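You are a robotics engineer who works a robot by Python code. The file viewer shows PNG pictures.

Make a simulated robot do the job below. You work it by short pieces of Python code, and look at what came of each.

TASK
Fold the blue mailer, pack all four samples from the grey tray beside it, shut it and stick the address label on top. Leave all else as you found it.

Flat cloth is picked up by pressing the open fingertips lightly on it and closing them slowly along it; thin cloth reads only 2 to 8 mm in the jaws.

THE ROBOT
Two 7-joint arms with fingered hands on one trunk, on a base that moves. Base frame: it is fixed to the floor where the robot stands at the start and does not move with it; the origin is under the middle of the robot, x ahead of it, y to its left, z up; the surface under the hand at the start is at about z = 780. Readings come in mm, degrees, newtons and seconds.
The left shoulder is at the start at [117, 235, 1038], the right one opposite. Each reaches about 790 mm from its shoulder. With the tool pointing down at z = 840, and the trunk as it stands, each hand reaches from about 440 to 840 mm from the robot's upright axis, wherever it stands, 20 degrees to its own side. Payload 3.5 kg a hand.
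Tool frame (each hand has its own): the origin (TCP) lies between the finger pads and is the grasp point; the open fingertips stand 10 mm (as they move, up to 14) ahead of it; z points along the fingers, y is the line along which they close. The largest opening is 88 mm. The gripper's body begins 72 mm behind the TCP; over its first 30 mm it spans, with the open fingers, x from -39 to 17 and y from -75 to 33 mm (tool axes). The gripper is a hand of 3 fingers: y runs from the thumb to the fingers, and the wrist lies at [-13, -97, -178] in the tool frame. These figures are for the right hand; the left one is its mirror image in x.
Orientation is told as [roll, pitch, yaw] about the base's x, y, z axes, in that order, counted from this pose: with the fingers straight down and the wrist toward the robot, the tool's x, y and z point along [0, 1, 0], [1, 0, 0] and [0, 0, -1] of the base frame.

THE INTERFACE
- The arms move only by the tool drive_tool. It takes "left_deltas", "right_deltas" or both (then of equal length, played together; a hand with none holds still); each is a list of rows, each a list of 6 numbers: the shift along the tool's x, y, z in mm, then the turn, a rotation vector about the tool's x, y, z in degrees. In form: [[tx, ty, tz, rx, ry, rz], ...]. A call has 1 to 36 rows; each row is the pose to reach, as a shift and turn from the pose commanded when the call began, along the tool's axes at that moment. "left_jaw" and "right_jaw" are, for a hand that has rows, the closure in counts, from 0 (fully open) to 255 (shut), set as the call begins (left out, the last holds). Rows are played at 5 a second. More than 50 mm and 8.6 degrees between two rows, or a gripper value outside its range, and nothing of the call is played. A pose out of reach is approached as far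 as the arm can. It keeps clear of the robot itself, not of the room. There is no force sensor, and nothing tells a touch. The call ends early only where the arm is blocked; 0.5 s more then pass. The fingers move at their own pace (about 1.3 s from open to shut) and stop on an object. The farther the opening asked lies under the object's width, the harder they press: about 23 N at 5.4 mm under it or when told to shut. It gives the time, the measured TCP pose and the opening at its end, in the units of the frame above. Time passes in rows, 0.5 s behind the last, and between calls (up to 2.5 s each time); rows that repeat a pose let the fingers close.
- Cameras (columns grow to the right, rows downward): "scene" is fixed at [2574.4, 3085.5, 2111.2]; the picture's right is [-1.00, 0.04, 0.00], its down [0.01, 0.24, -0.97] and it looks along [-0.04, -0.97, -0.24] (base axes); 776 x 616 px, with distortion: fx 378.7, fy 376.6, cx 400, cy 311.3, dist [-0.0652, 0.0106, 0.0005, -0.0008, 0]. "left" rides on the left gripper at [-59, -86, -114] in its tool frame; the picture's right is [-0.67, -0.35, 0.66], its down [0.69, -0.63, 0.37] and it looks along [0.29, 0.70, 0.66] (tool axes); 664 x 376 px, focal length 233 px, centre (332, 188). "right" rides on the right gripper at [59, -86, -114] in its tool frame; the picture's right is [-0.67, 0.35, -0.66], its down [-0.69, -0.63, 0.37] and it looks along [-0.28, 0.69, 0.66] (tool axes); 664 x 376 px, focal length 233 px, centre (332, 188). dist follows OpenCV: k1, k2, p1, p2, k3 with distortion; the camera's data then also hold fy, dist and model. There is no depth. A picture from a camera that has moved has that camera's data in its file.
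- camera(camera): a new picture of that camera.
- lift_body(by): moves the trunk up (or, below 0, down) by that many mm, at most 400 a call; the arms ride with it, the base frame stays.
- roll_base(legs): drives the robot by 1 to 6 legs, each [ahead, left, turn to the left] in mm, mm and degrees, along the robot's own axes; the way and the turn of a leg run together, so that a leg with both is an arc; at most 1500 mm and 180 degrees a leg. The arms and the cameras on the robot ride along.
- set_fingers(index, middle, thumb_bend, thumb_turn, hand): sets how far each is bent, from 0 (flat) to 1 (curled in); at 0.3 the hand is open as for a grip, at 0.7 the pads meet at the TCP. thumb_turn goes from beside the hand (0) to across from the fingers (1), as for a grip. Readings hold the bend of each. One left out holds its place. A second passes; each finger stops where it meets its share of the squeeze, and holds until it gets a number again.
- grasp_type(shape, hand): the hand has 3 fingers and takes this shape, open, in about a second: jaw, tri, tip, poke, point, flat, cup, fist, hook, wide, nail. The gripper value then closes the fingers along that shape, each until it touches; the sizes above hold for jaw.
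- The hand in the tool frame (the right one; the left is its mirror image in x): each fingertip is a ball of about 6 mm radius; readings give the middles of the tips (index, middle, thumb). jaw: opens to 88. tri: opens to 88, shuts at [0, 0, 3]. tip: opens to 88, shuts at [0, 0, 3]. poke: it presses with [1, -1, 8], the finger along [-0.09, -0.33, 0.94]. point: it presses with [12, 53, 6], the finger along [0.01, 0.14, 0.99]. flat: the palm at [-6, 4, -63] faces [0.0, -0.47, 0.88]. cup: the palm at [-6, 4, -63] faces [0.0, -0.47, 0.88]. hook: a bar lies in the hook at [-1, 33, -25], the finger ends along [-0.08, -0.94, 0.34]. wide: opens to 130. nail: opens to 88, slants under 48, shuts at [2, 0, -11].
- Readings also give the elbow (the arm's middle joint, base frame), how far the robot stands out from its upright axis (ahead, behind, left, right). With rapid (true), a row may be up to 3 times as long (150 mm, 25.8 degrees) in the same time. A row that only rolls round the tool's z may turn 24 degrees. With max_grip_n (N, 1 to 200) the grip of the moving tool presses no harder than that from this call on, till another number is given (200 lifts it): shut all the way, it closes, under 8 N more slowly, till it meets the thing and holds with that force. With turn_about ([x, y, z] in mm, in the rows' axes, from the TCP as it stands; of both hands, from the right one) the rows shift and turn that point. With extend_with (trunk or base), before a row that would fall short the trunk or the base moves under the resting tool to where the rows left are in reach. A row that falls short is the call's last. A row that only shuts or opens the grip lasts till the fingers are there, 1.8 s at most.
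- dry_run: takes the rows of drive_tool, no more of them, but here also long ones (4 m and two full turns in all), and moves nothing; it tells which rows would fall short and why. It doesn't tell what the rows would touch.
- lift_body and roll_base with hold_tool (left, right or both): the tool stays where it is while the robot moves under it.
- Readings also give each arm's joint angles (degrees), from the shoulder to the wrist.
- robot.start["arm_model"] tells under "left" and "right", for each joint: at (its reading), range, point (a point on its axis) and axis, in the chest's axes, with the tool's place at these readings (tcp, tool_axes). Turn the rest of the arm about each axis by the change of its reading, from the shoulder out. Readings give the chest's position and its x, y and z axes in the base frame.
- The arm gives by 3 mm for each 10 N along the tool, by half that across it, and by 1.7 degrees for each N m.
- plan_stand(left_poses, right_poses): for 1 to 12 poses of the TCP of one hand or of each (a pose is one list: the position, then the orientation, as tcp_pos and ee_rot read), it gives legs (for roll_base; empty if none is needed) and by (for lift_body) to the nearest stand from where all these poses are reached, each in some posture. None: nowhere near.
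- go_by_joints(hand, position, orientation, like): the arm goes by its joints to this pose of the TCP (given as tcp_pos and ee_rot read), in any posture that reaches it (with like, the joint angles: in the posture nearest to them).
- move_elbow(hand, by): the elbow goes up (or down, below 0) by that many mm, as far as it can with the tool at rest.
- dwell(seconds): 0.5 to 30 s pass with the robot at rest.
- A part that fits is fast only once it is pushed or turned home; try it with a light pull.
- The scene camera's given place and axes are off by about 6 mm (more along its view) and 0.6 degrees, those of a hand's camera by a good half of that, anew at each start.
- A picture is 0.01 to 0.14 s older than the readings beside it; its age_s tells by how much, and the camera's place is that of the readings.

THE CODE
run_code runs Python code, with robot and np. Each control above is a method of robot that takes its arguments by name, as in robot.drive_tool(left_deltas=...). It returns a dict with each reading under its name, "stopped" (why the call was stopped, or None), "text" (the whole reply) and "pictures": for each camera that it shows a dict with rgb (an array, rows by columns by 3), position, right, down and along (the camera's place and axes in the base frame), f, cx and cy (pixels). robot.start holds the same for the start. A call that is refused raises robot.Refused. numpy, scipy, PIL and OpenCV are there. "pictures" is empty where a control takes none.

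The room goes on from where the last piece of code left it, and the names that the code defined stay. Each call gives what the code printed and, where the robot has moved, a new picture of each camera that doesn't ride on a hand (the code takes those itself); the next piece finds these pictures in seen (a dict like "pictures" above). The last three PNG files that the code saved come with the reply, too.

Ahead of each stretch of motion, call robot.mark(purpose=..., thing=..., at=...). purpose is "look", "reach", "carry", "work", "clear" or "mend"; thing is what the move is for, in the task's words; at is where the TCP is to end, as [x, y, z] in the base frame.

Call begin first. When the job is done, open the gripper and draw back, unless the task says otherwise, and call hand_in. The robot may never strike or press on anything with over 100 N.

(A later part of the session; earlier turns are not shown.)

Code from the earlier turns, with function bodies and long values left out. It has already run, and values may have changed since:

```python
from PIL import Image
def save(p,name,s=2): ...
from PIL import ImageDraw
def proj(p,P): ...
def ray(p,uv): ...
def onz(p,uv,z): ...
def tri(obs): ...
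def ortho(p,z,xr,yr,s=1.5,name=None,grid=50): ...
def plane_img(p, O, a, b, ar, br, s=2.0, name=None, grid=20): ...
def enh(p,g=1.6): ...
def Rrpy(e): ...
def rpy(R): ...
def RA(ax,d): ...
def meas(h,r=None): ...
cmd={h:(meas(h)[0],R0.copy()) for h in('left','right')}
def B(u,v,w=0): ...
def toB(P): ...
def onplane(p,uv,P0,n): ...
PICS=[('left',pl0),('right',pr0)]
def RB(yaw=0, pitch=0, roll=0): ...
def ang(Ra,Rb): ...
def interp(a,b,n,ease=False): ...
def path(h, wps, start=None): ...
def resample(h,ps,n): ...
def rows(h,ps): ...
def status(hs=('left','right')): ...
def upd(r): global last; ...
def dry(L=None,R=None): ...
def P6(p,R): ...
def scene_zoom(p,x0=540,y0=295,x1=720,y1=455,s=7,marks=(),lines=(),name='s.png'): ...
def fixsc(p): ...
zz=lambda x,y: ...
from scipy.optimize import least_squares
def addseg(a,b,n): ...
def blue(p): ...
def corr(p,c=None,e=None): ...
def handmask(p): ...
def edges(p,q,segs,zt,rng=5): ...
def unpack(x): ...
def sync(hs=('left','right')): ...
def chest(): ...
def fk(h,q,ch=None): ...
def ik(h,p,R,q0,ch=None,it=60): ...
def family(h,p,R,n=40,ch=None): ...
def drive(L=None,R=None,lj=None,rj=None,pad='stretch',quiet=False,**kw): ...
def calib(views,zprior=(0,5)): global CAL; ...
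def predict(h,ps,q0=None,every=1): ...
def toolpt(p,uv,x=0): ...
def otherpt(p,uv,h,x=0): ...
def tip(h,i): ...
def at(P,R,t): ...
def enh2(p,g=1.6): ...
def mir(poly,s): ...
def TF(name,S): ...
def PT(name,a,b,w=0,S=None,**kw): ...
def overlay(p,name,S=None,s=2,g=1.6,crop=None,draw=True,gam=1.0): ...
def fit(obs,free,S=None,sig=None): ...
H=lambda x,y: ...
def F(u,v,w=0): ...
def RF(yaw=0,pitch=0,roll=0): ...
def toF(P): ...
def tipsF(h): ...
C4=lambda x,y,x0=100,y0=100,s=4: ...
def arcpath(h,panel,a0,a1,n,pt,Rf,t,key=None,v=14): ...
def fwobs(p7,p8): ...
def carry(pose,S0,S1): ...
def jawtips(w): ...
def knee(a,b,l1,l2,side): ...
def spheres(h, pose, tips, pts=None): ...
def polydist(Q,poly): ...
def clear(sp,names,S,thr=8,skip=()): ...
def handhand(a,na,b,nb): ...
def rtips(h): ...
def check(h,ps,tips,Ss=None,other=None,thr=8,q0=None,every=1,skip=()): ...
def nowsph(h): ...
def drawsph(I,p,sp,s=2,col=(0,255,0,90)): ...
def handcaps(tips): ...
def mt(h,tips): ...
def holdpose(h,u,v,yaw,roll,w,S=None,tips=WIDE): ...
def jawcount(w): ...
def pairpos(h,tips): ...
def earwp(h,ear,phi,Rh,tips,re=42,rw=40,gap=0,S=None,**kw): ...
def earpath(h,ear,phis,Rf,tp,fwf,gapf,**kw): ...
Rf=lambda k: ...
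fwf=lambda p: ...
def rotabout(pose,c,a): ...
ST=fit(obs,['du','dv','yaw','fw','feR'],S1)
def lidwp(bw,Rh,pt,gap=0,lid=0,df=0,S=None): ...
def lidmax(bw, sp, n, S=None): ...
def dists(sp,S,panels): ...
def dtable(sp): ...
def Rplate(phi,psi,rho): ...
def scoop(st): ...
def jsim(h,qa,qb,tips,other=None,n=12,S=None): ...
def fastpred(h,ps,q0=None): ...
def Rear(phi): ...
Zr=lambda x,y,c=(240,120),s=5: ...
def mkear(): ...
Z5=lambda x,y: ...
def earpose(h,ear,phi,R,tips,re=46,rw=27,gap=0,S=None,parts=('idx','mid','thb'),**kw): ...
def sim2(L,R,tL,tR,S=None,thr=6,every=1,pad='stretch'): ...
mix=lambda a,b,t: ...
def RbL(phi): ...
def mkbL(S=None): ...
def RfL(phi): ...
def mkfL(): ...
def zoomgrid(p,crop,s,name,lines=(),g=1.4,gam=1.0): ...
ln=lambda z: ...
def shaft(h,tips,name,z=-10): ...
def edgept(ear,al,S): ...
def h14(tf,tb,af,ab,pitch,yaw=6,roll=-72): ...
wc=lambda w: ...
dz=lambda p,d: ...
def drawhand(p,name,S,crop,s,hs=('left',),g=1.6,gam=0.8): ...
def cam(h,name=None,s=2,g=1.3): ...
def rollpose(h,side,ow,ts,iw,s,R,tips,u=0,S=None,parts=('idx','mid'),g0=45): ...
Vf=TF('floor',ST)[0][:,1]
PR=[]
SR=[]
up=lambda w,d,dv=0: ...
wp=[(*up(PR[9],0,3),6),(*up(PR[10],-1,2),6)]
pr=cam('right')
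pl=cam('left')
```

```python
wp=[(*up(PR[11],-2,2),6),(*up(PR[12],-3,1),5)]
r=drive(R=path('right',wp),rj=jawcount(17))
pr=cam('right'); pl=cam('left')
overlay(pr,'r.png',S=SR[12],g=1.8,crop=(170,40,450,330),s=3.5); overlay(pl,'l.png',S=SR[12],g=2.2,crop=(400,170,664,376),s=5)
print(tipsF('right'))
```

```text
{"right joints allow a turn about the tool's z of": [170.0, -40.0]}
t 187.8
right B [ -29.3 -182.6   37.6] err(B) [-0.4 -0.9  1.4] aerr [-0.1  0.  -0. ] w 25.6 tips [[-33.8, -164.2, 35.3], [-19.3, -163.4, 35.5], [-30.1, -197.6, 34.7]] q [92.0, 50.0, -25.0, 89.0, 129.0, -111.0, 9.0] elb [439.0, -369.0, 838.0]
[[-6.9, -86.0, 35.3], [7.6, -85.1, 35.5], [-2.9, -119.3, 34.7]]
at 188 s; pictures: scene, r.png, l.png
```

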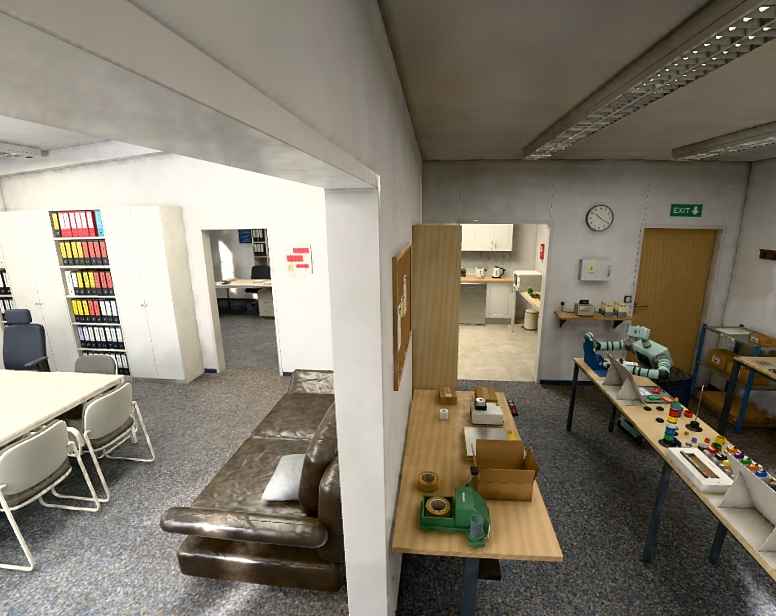

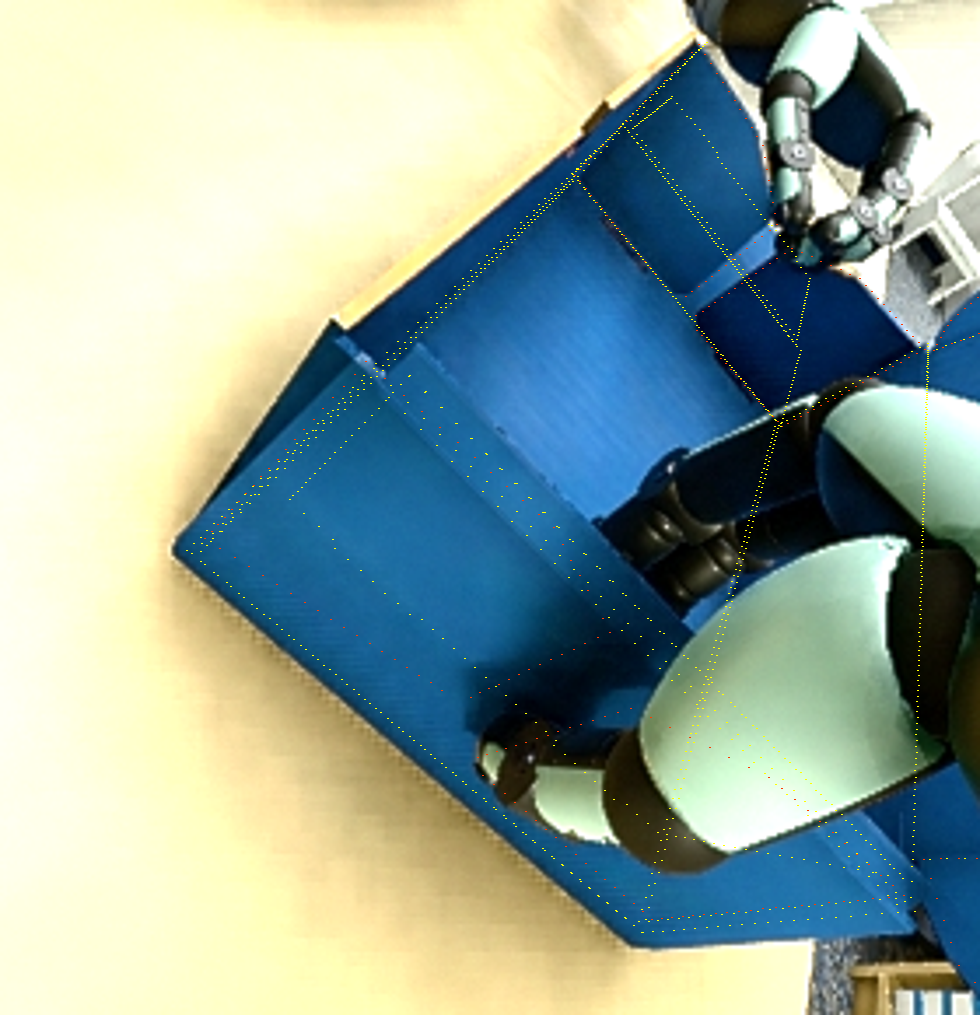

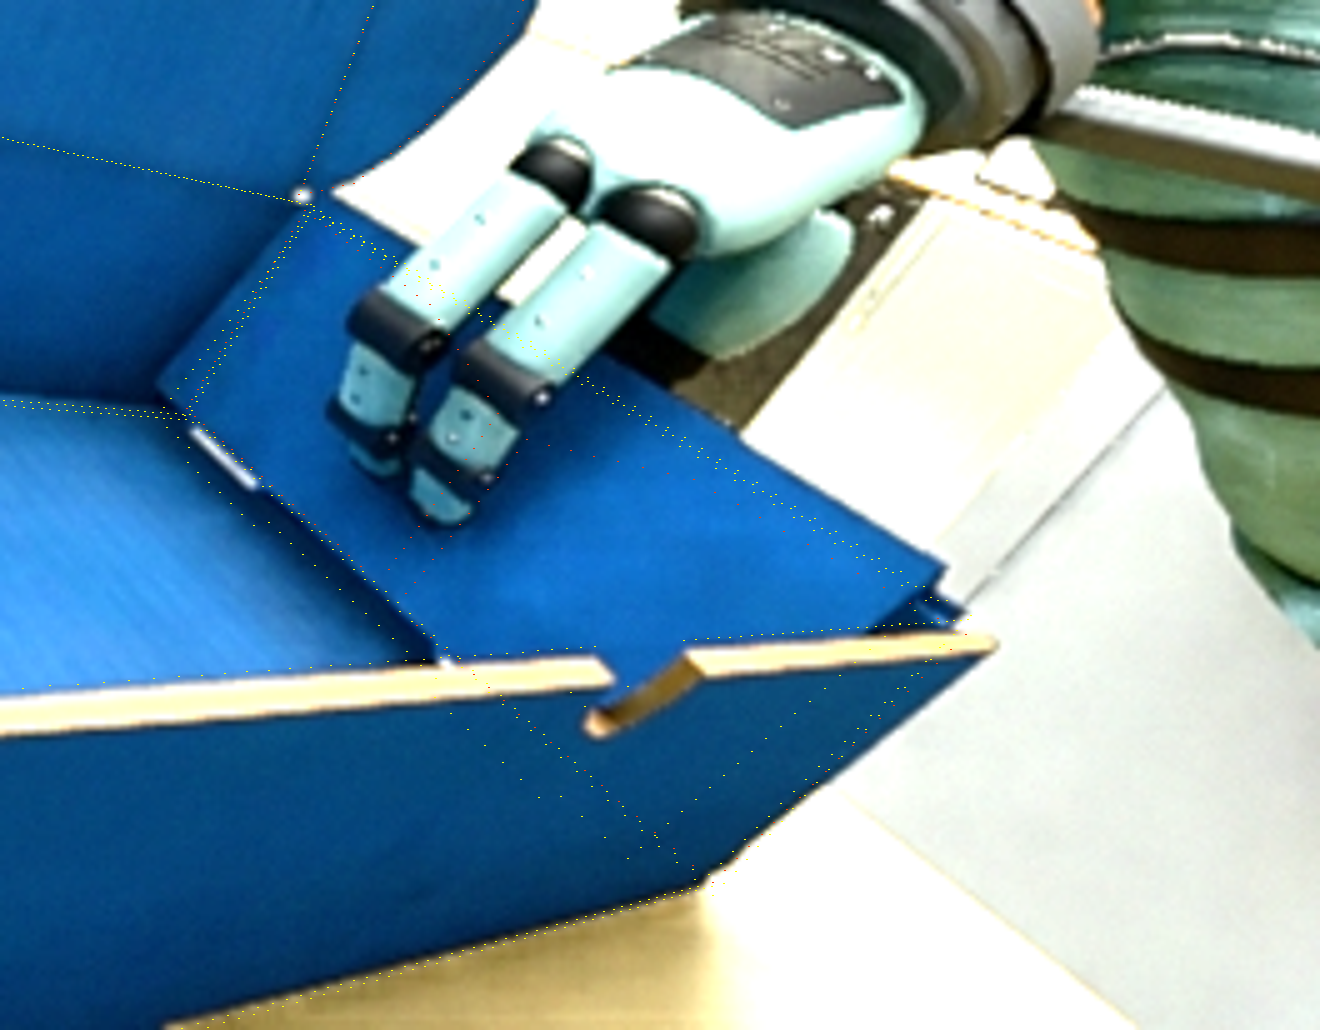

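```python
pr=cam('right'); pl=cam('left')
Sx=dict(SR[12],tsR=48,iwR=108)
drawhand(pl,'l.png',Sx,(400,170,664,376),5,hs=('right',),g=1.8,gam=0.8)
overlay(pr,'r.png',S=Sx,g=1.8,gam=0.8,crop=(245,110,325,180),s=14)
overlay(pl,'z.png',S=Sx,g=1.8,gam=0.7,crop=(555,265,615,315),s=16)
```

```text
at 188 s; pictures: l.png, r.png, z.png
```

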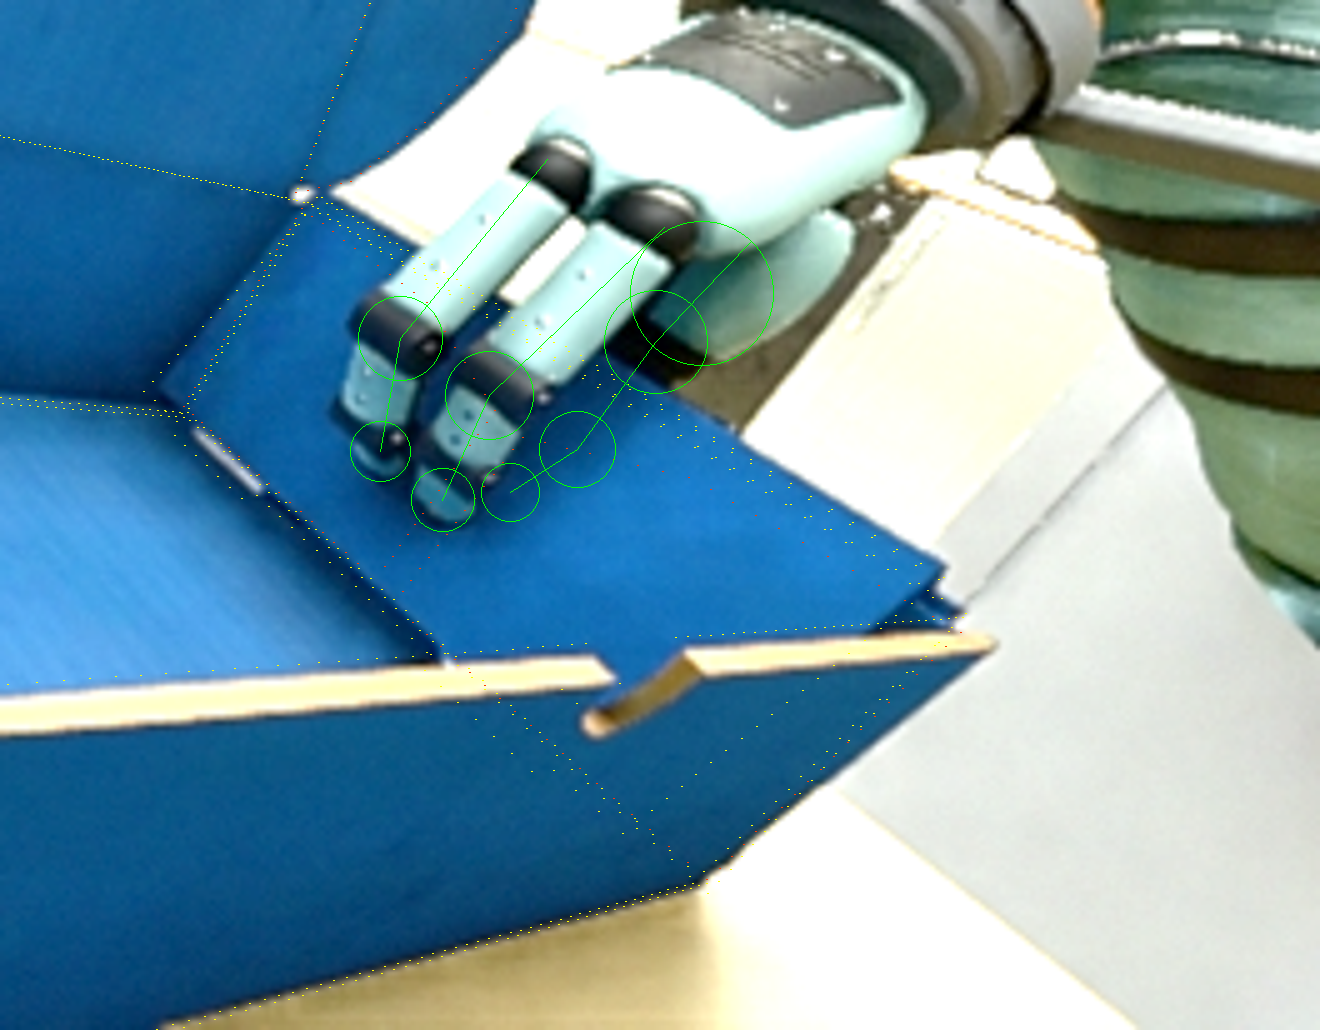

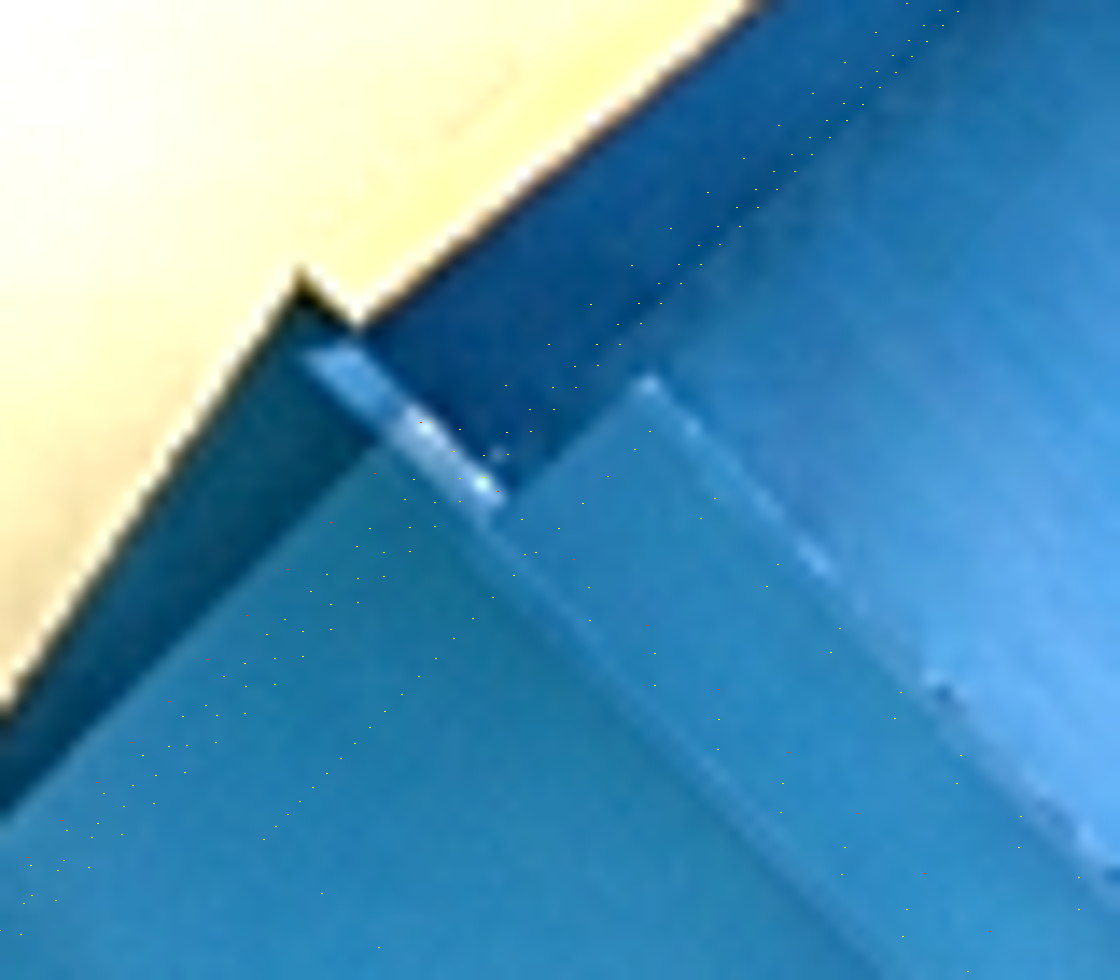

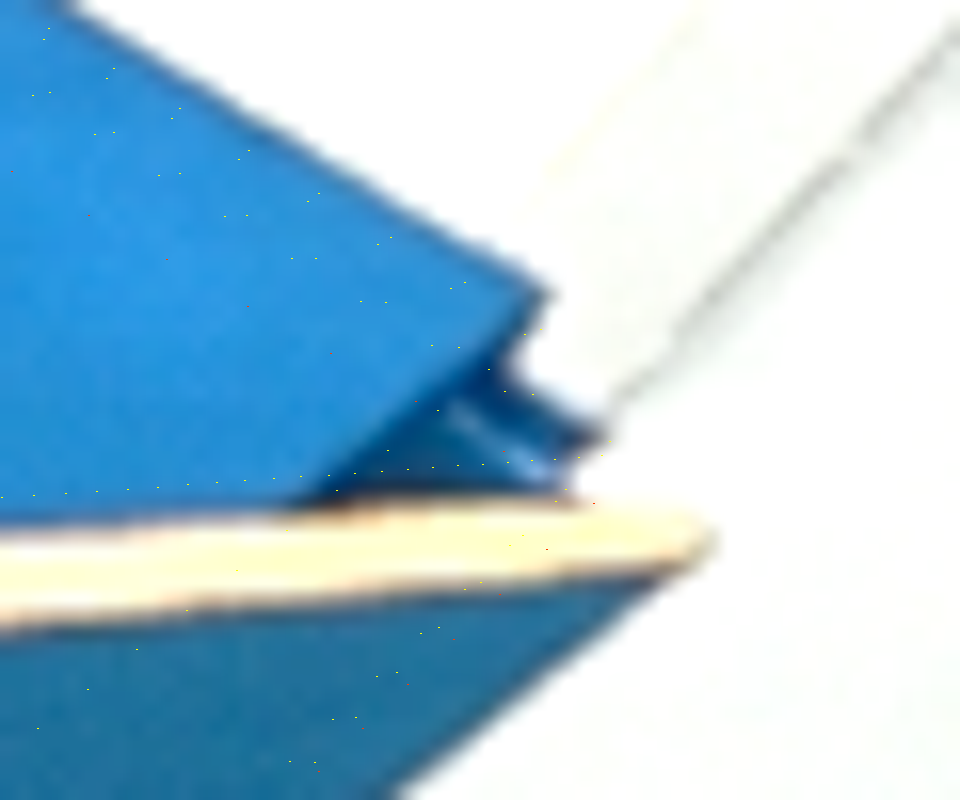

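```python
c=toF(cmd['left'][0])
Lp=path('left',[(F(c[0]+1.5,c[1],c[2]-0.3),RF(6,14,-72),2),(F(c[0]+3.5,c[1],c[2]-0.8),RF(6,16.5,-72),2)])
robot.mark(purpose='work',thing='blue mailer: hold the front wall upright',at=[float(x) for x in Lp[-1][0]])
r=drive(L=Lp,lj=255,max_grip_n=200)
pr=cam('right'); pl=cam('left')
overlay(pr,'r.png',S=Sx,g=1.8,crop=(170,40,450,330),s=3.5); overlay(pl,'l.png',S=Sx,g=1.8,gam=0.8,crop=(300,170,664,376),s=3.6)
status(['right']); print(tipsF('left'),tipsF('right'))
```

```text
{"left joints allow a turn about the tool's z of": [110.0, 0.0]}
t 189.4
left B [-22.4  22.5  58.3] err(B) [0.7 2.4 4.2] aerr [ 0.5 -0.5  0.1] w 0.1 tips [[-19.4, 17.4, 64.2], [-20.6, 26.0, 50.7], [-22.1, 23.3, 59.4]] q [83.0, 77.0, -54.0, 108.0, 121.0, -2.0, 30.0] elb [359.0, 472.0, 872.0]
right B [ -28.8 -182.8   37.5] err(B) [ 0.1 -1.1  1.3] aerr [-0.1  0.1 -0. ] w 16.6 tips [[-33.6, -168.8, 34.8], [-20.0, -168.4, 34.8], [-28.3, -196.5, 34.5]] q [92.0, 50.0, -25.0, 89.0, 129.0, -111.0, 9.0] elb [442.0, -370.0, 836.0]
[[5.7, 95.8, 64.2], [4.4, 104.3, 50.7], [2.9, 101.5, 59.4]] [[-6.7, -90.7, 34.8], [6.9, -90.1, 34.8], [-1.1, -118.3, 34.5]]
at 190 s; pictures: scene, r.png, l.png
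```

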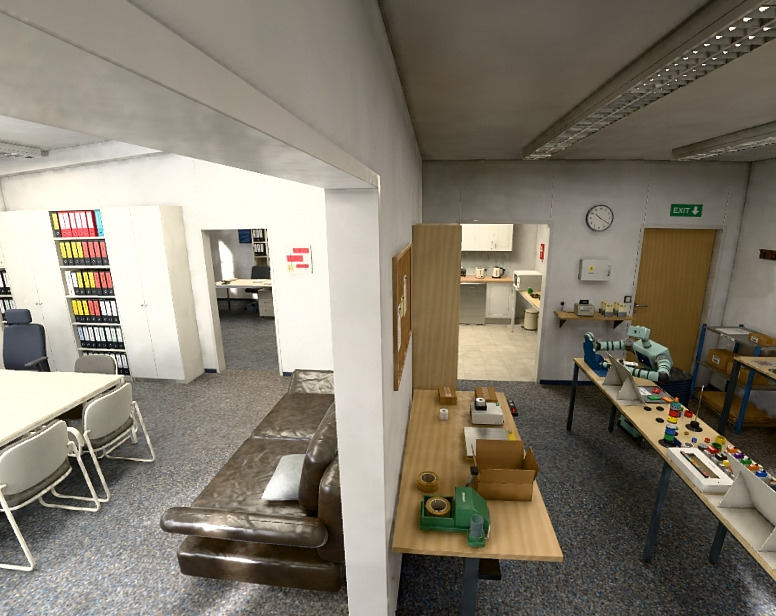

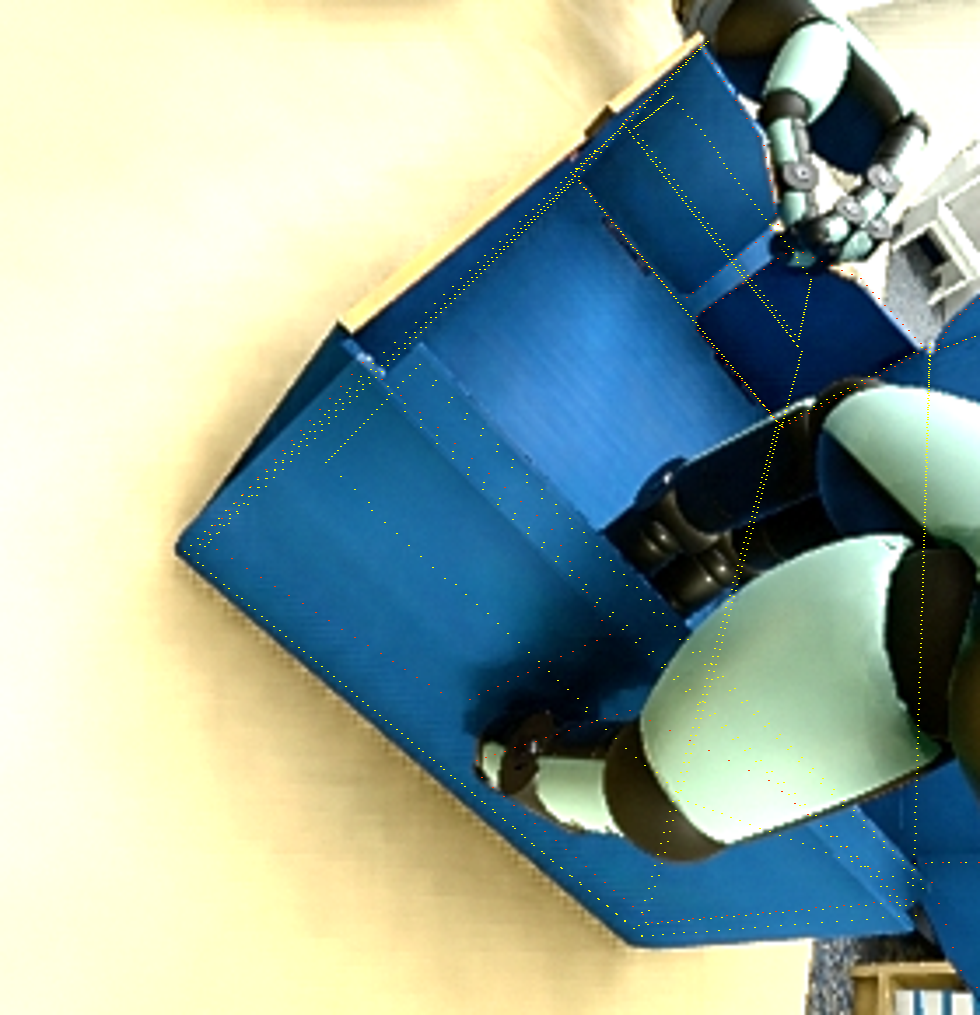

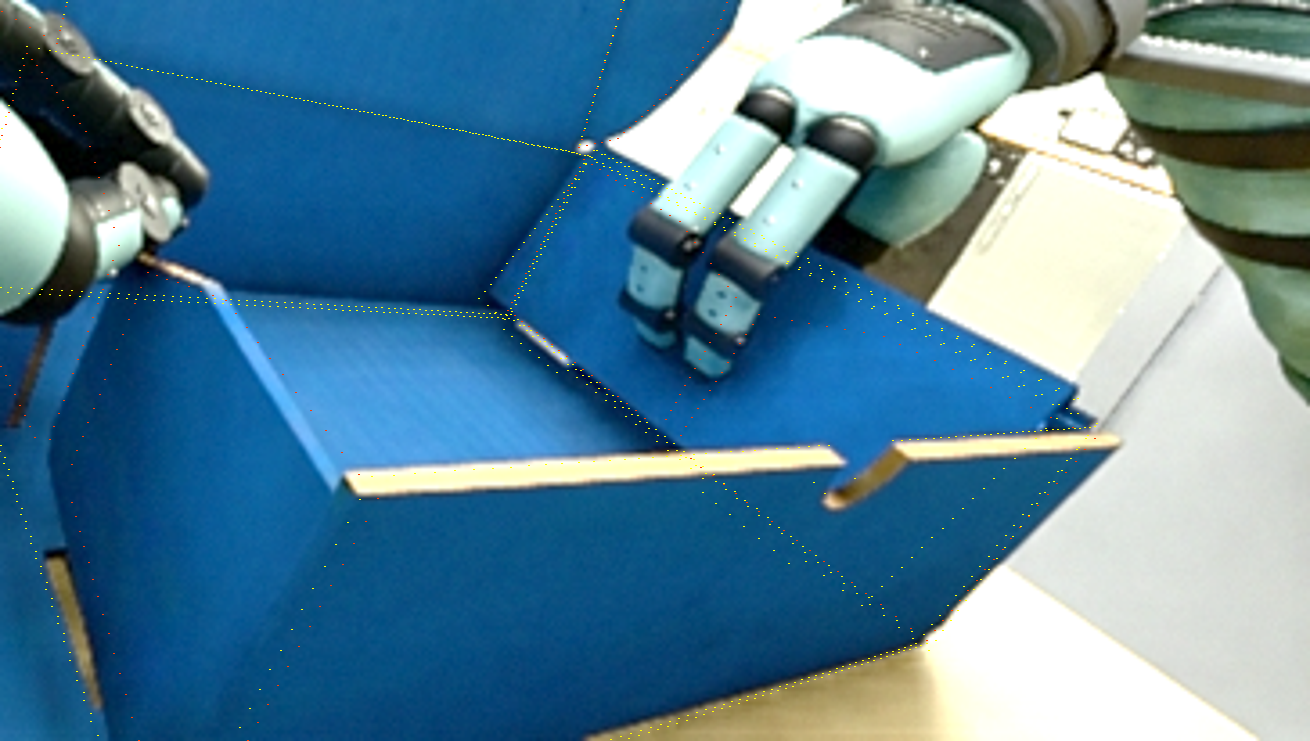

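```python
Zq=lambda x,y:Zr(x,y,(170,40),3.5); Zl=lambda x,y:Zr(x,y,(300,170),3.6)
def fitw(obs,free,S):
    S=dict(S)
    def res(x):
        T=dict(S); T.update(zip(free,x)); r=[]
        for o in obs: r+=list(proj(corr(o[0]),PT(o[2],*o[3],S=T))[0]-np.array(o[1],float))
        return np.r_[r,(x-np.array([S[k] for k in free]))/50]
    s=least_squares(res,[S[k] for k in free]); S.update(zip(free,s.x))
    print({k:round(float(S[k]),1) for k in free},'res',s.fun[:-len(free)].round(1)); return S
obs=[(pr,Zq(338,323),'fw',(-134,-110,-2)),(pr,Zq(353,334),'fw',(-134,-110,0)),(pr,Zq(176,549),'owR',(-67,-111,-2)),(pr,Zq(636,946),'owR',(67,-111,-2)),(pr,Zq(360,362),'owR',(-67,-180,-2)),(pr,Zq(912,932),'owR',(67,-180,-2)),
(pr,Zq(420,343),'tsR',(-63,-187,-2)),(pr,Zq(698,34),'fw',(-134,110,-2)),
(pl,Zl(1122,445),'fw',(-134,-110,-2)),(pl,Zl(355,497),'fw',(-134,109,-2)),(pl,Zl(926,644),'owR',(-67,-111,-2)),(pl,Zl(1077,388),'tsR',(-63,-187,-2)),(pl,Zl(607,143),'tsR',(63,-187,-2)),(pl,Zl(492,298),'iwR',(60,-253,-2)),(pl,Zl(586,148),'bw',(135,-105,0)),(pr,Zq(930,346),'bw',(135,105,0))]
S4=fitw(obs,['du','dv','yaw','fw','bw','owR','tsR','iwR'],Sx)
overlay(pr,'r.png',S=S4,g=1.8,gam=0.8,crop=(245,110,325,180),s=14)
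for e in('feR','beR'): print(e,toF(PT(e,(-1 if e[0]=='f' else 1)*130.3,-147.8,-1,S=S4)))
```

```text
{'du': -24.6, 'dv': -76.9, 'yaw': -1.7, 'fw': 85.1, 'bw': 91.2, 'owR': 88.9, 'tsR': 40.5, 'iwR': 121.9} res [ 1.7  0.4  0.7  0.3  1.8 -0.6 -0.1 -1.   1.1  1.4  0.  -0.5  1.9  2.
  2.1  0.4  2.3  1.2  1.9 -0.7  1.   3.4  2.5  1.  -1.   0.7 -0.7  1.1
  0.5  2.7  0.6  1.8]
feR [ -33.9 -101.5   66.4]
beR [  25.1 -108.1   62.4]
at 190 s; pictures: r.png
```

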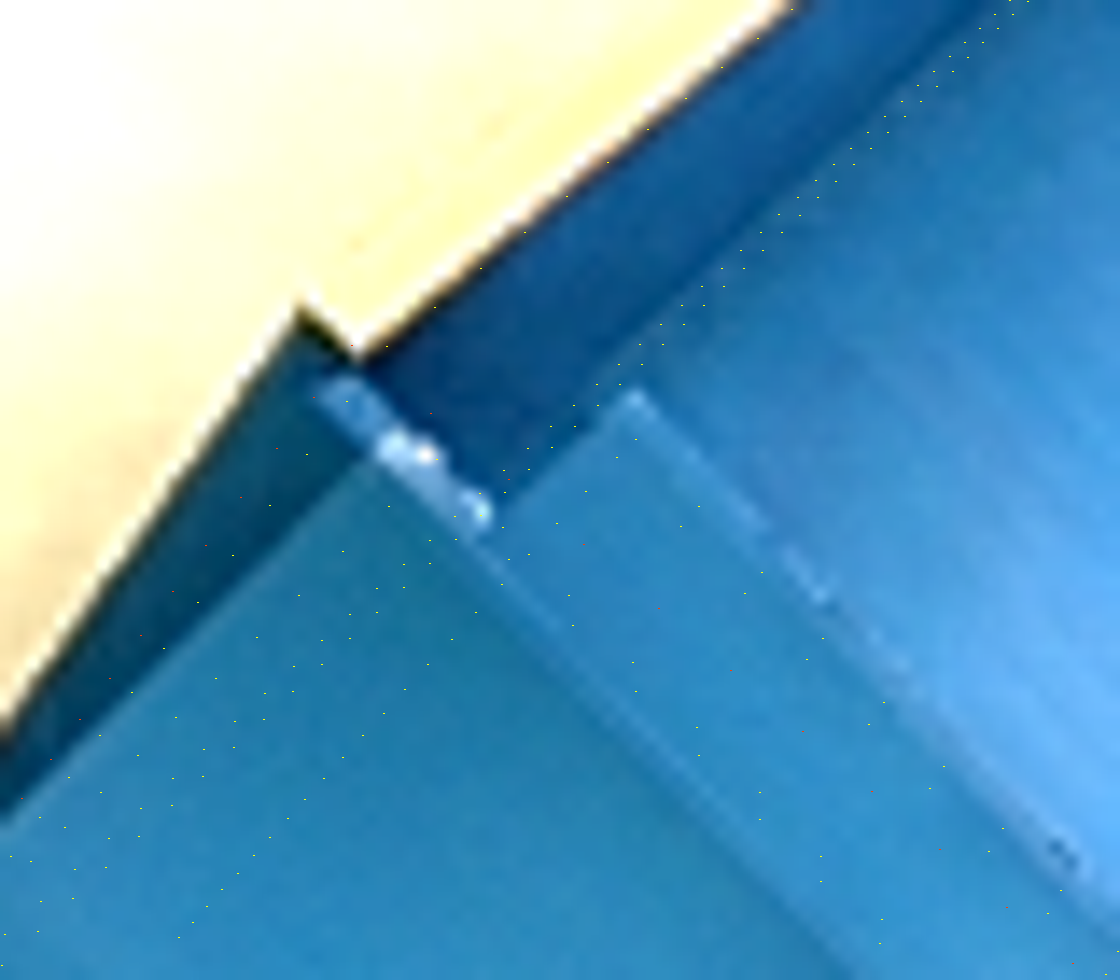

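```python
overlay(pr,'a.png',S=S4,g=2.2,gam=0.7,crop=(400,265,460,325),s=16,draw=False)
overlay(pl,'b.png',S=S4,g=1.8,gam=0.7,crop=(440,190,490,235),s=20,draw=False)
overlay(pl,'c.png',S=S4,g=1.8,gam=0.7,crop=(575,260,625,305),s=20,draw=False)
```

```text
at 190 s; pictures: a.png, b.png, c.png
```

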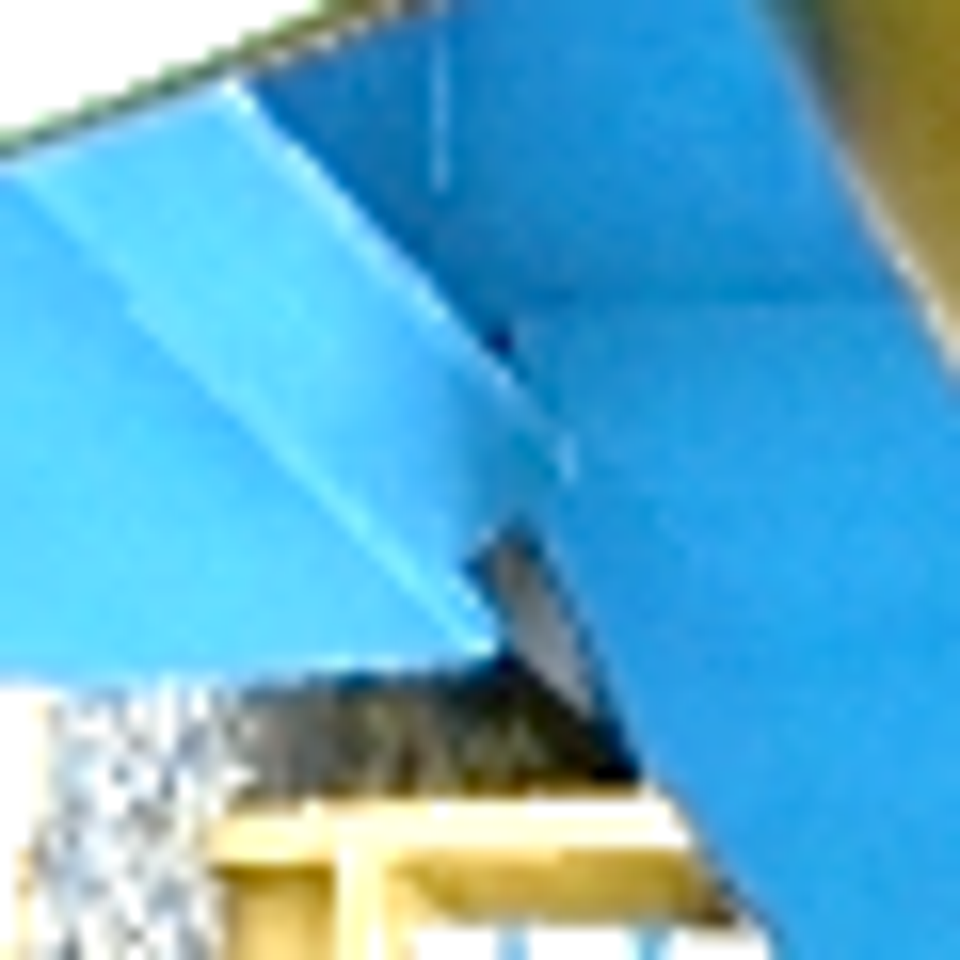

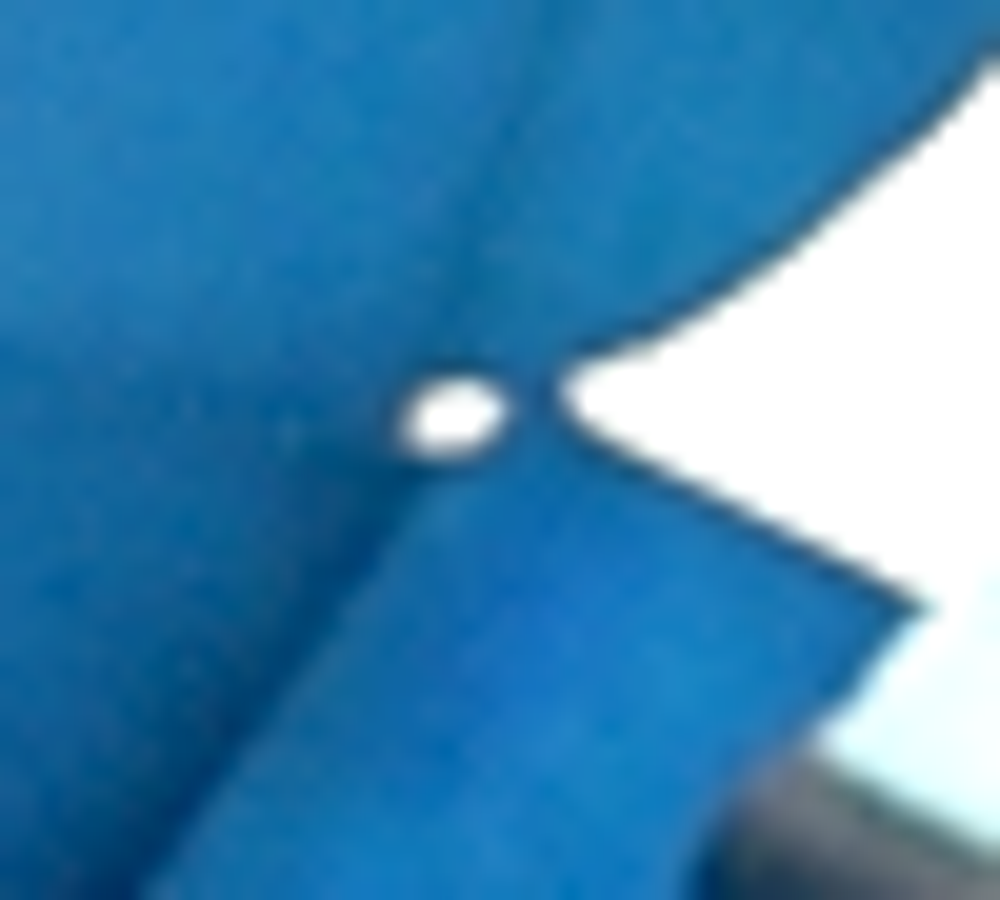

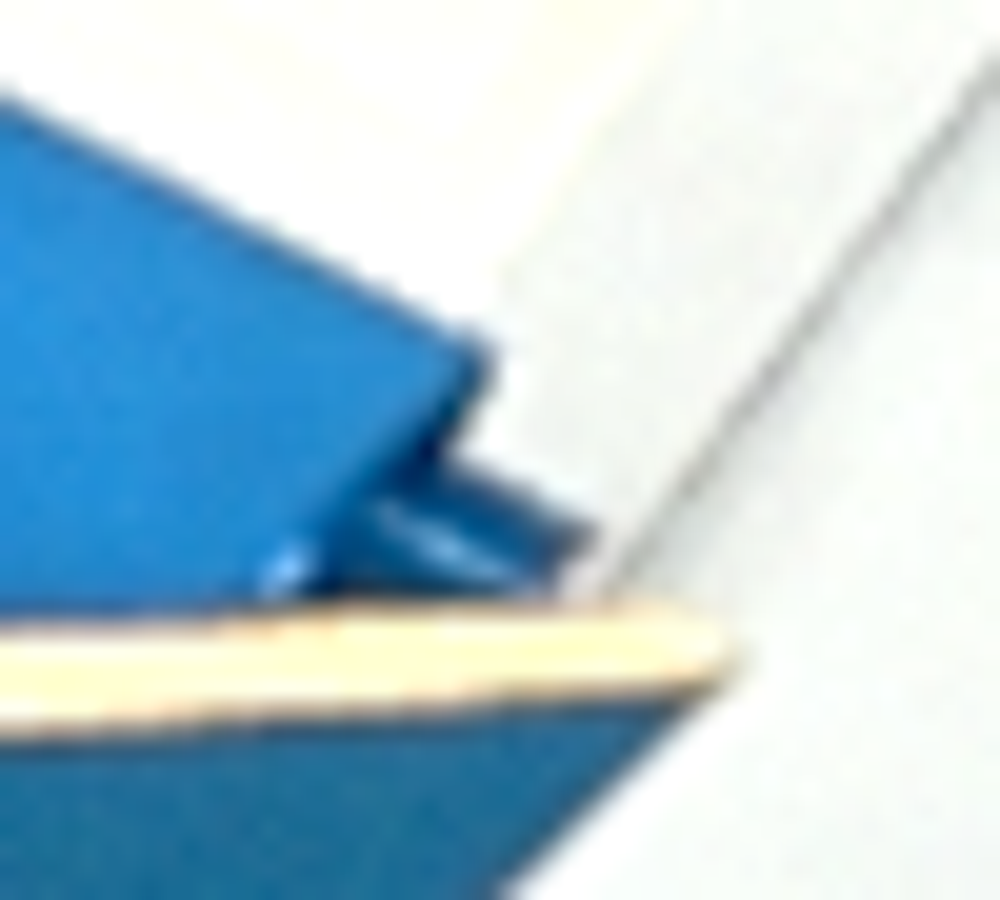

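```python
import cv2
def toolview(p,pose,h,name,x=0,s=7,ylim=(-70,60),zlim=(-120,20),g=1.4):
    ys=np.arange(ylim[0],ylim[1],1/s); zs=np.arange(zlim[0],zlim[1],1/s); Y,Zz=np.meshgrid(ys,zs)
    P=pose[0]+np.stack([np.full(Y.size,x),Y.ravel(),Zz.ravel()],1)@pose[1].T
    q=corr(p); uv,z=proj(q,P); im=cv2.remap(p['rgb'],uv[:,0].reshape(Y.shape).astype('f4'),uv[:,1].reshape(Y.shape).astype('f4'),cv2.INTER_CUBIC)
    I=Image.fromarray(np.clip(255*(im/255.)**0.7*g*0.8,0,255).astype('u1')); D=ImageDraw.Draw(I,'RGBA')
    for y in range(ylim[0],ylim[1],10): D.line([((y-ylim[0])*s,0),((y-ylim[0])*s,I.size[1])],fill=(255,0,0,200 if y==0 else 60)); D.text(((y-ylim[0])*s+2,2),str(y),fill=(255,0,0))
    for z_ in range(zlim[0],zlim[1],10): D.line([(0,(z_-zlim[0])*s),(I.size[0],(z_-zlim[0])*s)],fill=(255,0,0,200 if z_==0 else 60)); D.text((2,(z_-zlim[0])*s+2),str(z_),fill=(255,0,0))
    I.save(name); v=pose[1].T@(q['position']-(pose[0]+pose[1]@np.array([0,0,-45.]))); print(name,'view from',(v/np.linalg.norm(v)).round(2),round(np.linalg.norm(v)))
rows_=[]
for i,(h,p) in enumerate(PICS):
    for j in (i-1,i+1):
        if 0<=j<len(PICS) and PICS[j][0]!=h and PICS[j][1].get('t')==p.get('t') and 'tcp' in PICS[j][1]:
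            pose=PICS[j][1]['tcp']; c=pose[0]+pose[1]@np.array([0,0,-45.]); q=corr(p); uv,z=proj(q,c)
            v=pose[1].T@(q['position']-c); d=np.linalg.norm(v)
            if z>0 and 30<uv[0]<630 and 20<uv[1]<350: rows_.append((round(abs(v[0])/d,2),round(d),i,j,h,p['t']))
for r_ in sorted(rows_)[::-1][:14]: print(r_)
```

```text
(np.float64(0.99), 317, 81, 82, 'right', 130.4)
(np.float64(0.99), 219, 85, 86, 'right', 136.3)
(np.float64(0.98), 273, 19, 20, 'right', 29.7)
(np.float64(0.98), 260, 27, 28, 'right', 47.6)
(np.float64(0.98), 239, 83, 84, 'right', 133.8)
(np.float64(0.97), 308, 11, 10, 'right', 15.2)
(np.float64(0.96), 245, 21, 22, 'right', 36.3)
(np.float64(0.95), 221, 78, 77, 'left', 123.3)
(np.float64(0.95), 212, 32, 31, 'left', 52.4)
(np.float64(0.91), 272, 9, 8, 'right', 12.5)
(np.float64(0.9), 224, 37, 38, 'right', 59.2)
(np.float64(0.89), 197, 41, 42, 'right', 65.1)
(np.float64(0.88), 208, 35, 36, 'right', 55.4)
(np.float64(0.87), 172, 40, 39, 'left', 62.9)
at 190 s; pictures: none, as the robot has not moved
```

```python
toolview(PICS[83][1],PICS[84][1]['tcp'],'left','a.png')
toolview(PICS[76][1],PICS[75][1]['tcp'],'right','b.png')
toolview(PICS[40][1],PICS[39][1]['tcp'],'right','c.png')
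```

```text
a.png view from [-0.98  0.15  0.09] 239
b.png view from [0.74 0.65 0.19] 239
c.png view from [ 0.87 -0.44 -0.23] 172
at 190 s; pictures: a.png, b.png, c.png
```

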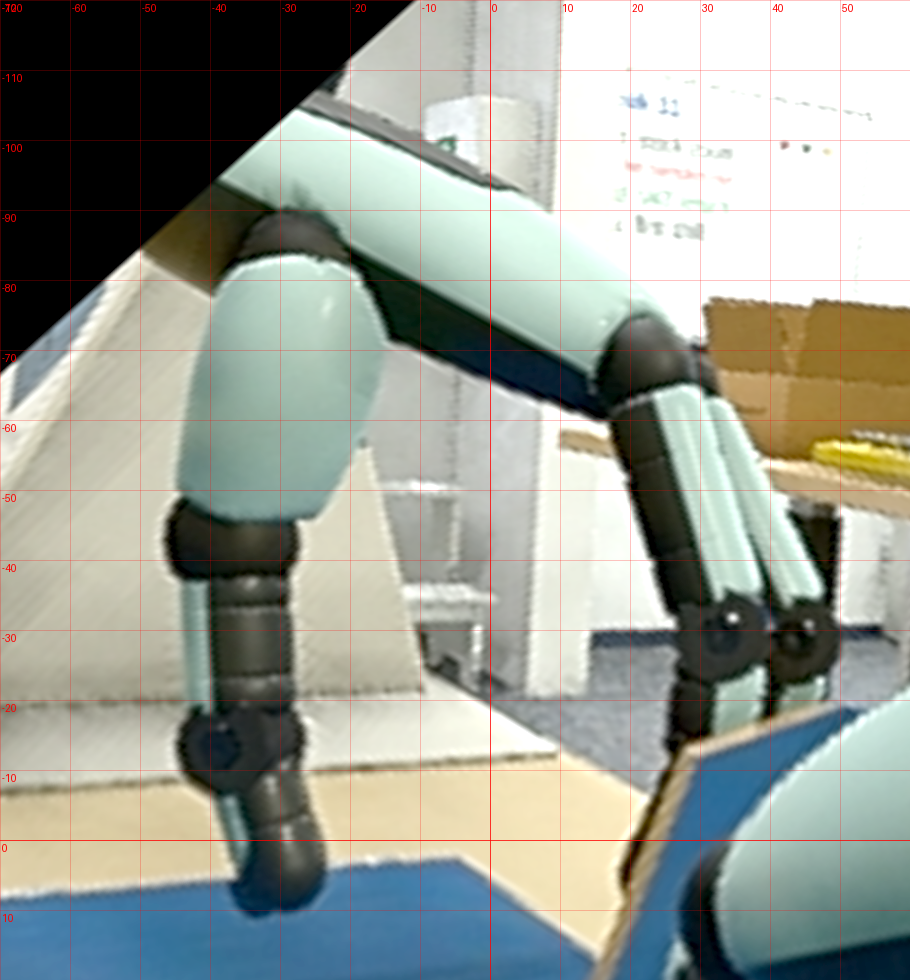

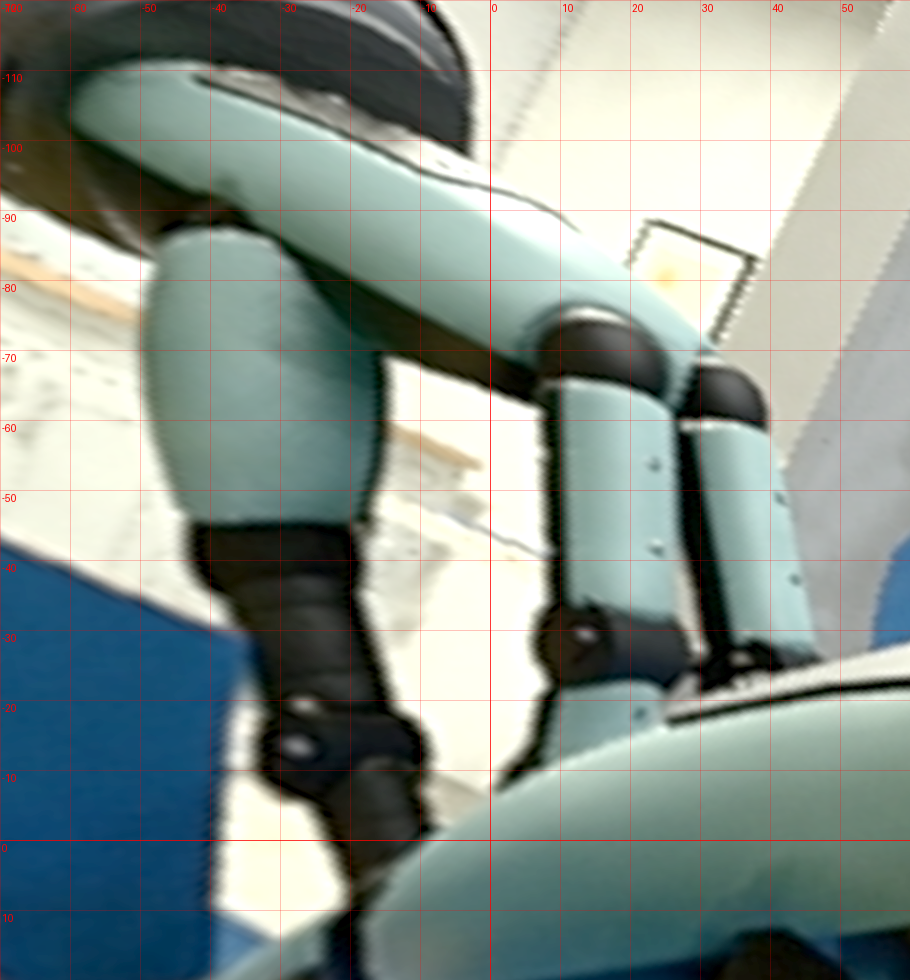

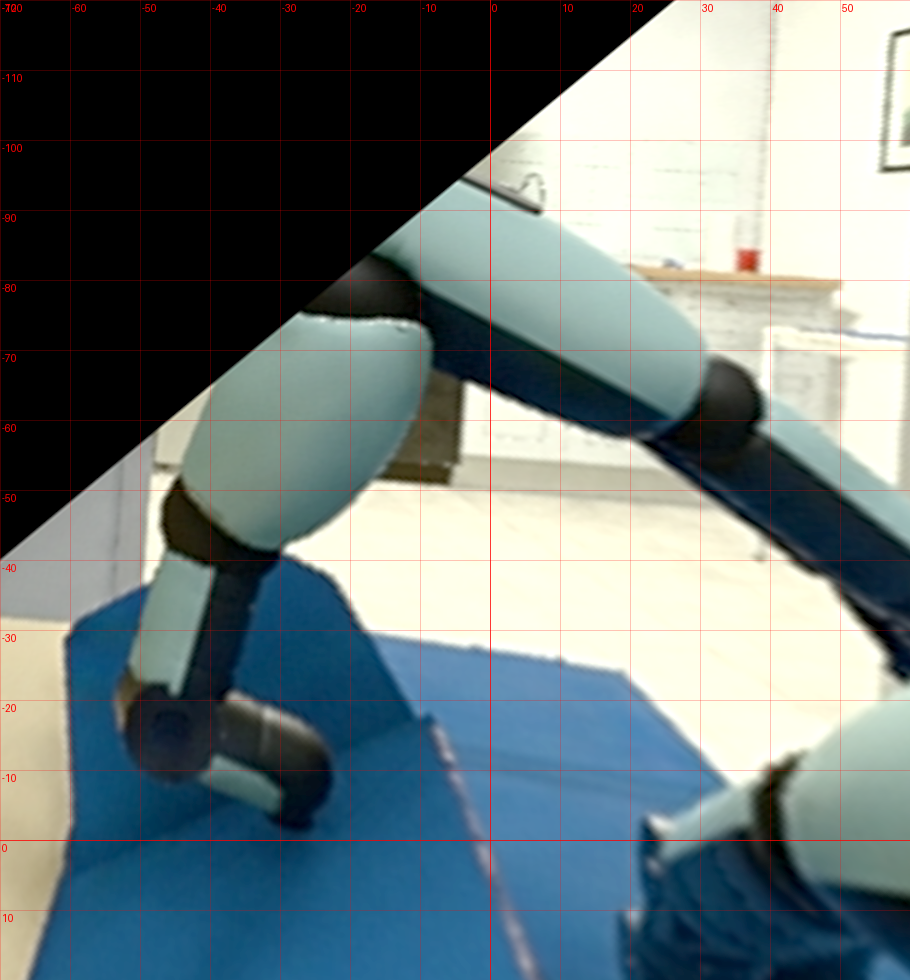

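```python
ST.update({k:float(S4[k]) for k in ['du','dv','yaw','fw','bw','owR','tsR','iwR']})
print(toF(cmd['right'][0]),toF(meas('right')[0]),tipsF('right'))
c=toF(cmd['right'][0])
Rp30=RF(90,3,-30)
wp=[(F(c[0],-106.5,30),RF(90,3,-14),4),(F(c[0],-107.5,22),Rp30,4)]
Pp=path('right',wp); print(len(Pp))
check('right',Pp,jawtips(12),other=nowsph('left'),thr=8,every=2)
robot.mark(purpose='work',thing='blue mailer: press the right inner wall out and its top down',at=[float(x) for x in F(c[0],-108,16)])
r=drive(R=Pp,rj=jawcount(12))
pr=cam('right'); pl=cam('left')
overlay(pr,'r.png',g=1.8,gam=0.8); overlay(pl,'l.png',g=1.8,gam=0.8,crop=(400,170,664,376),s=5)
print(tipsF('right'))
```

```text
[  -1.2 -104.8   36.2] [  -1.1 -106.    37.5] [[-6.3, -92.2, 34.8], [7.3, -91.3, 34.8], [-0.1, -119.7, 34.5]]
5
0 [88, 49, -22, 95, 121, -108, 7]  ez 824 {'idx-feR': -0.8, 'thb-beR': 2.5, 'mid-beR': 8.0, 'thb-owR': -1.5, 'thb-tsR': 5.5, 'idx-iwR': -6.5, 'mid-iwR': -5.8} (156.0, 'mid', 'idx')
2 [82, 49, -19, 106, 107, -103, 4]  ez 800 {'idx-feR': -1.7, 'thb-beR': 3.4, 'mid-beR': 6.6, 'thb-owR': -0.2, 'thb-tsR': 3.7, 'thb-iwR': 5.9, 'idx-iwR': -6.4, 'mid-iwR': -6.8} (157.7, 'mid', 'idx')
4 [77, 48, -17, 114, 96, -100, 1]  ez 778 {'idx-feR': -2.2, 'mid-feR': 7.5, 'palm-feR': 4.2, 'thb-beR': 3.9, 'mid-beR': 5.9, 'thb-owR': 0.6, 'palm-owR': 5.7, 'thb-tsR': 2.1, 'palm-tsR': -0.2, 'thb-iwR': 5.6, 'idx-iwR': -6.0, 'mid-iwR': -7.1, 'palm-iwR': -0.2} (158.9, 'mid', 'idx')
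{"right joints allow a turn about the tool's z of": [150.0, -240.0]}
t 191.2
right B [ -30.1 -184.7   25.4] err(B) [-1.1 -0.4  3.4] aerr [ 0.1 -0.3  0.2] w 14.8 tips [[-33.3, -174.2, 21.7], [-21.1, -174.4, 28.4], [-29.2, -195.9, 24.3]] q [77.0, 48.0, -16.0, 114.0, 96.0, -100.0, 1.0] elb [411.0, -387.0, 778.0]
[[-5.8, -97.5, 21.7], [6.4, -97.3, 28.4], [-1.0, -119.1, 24.3]]
at 192 s; pictures: scene, r.png, l.png
```

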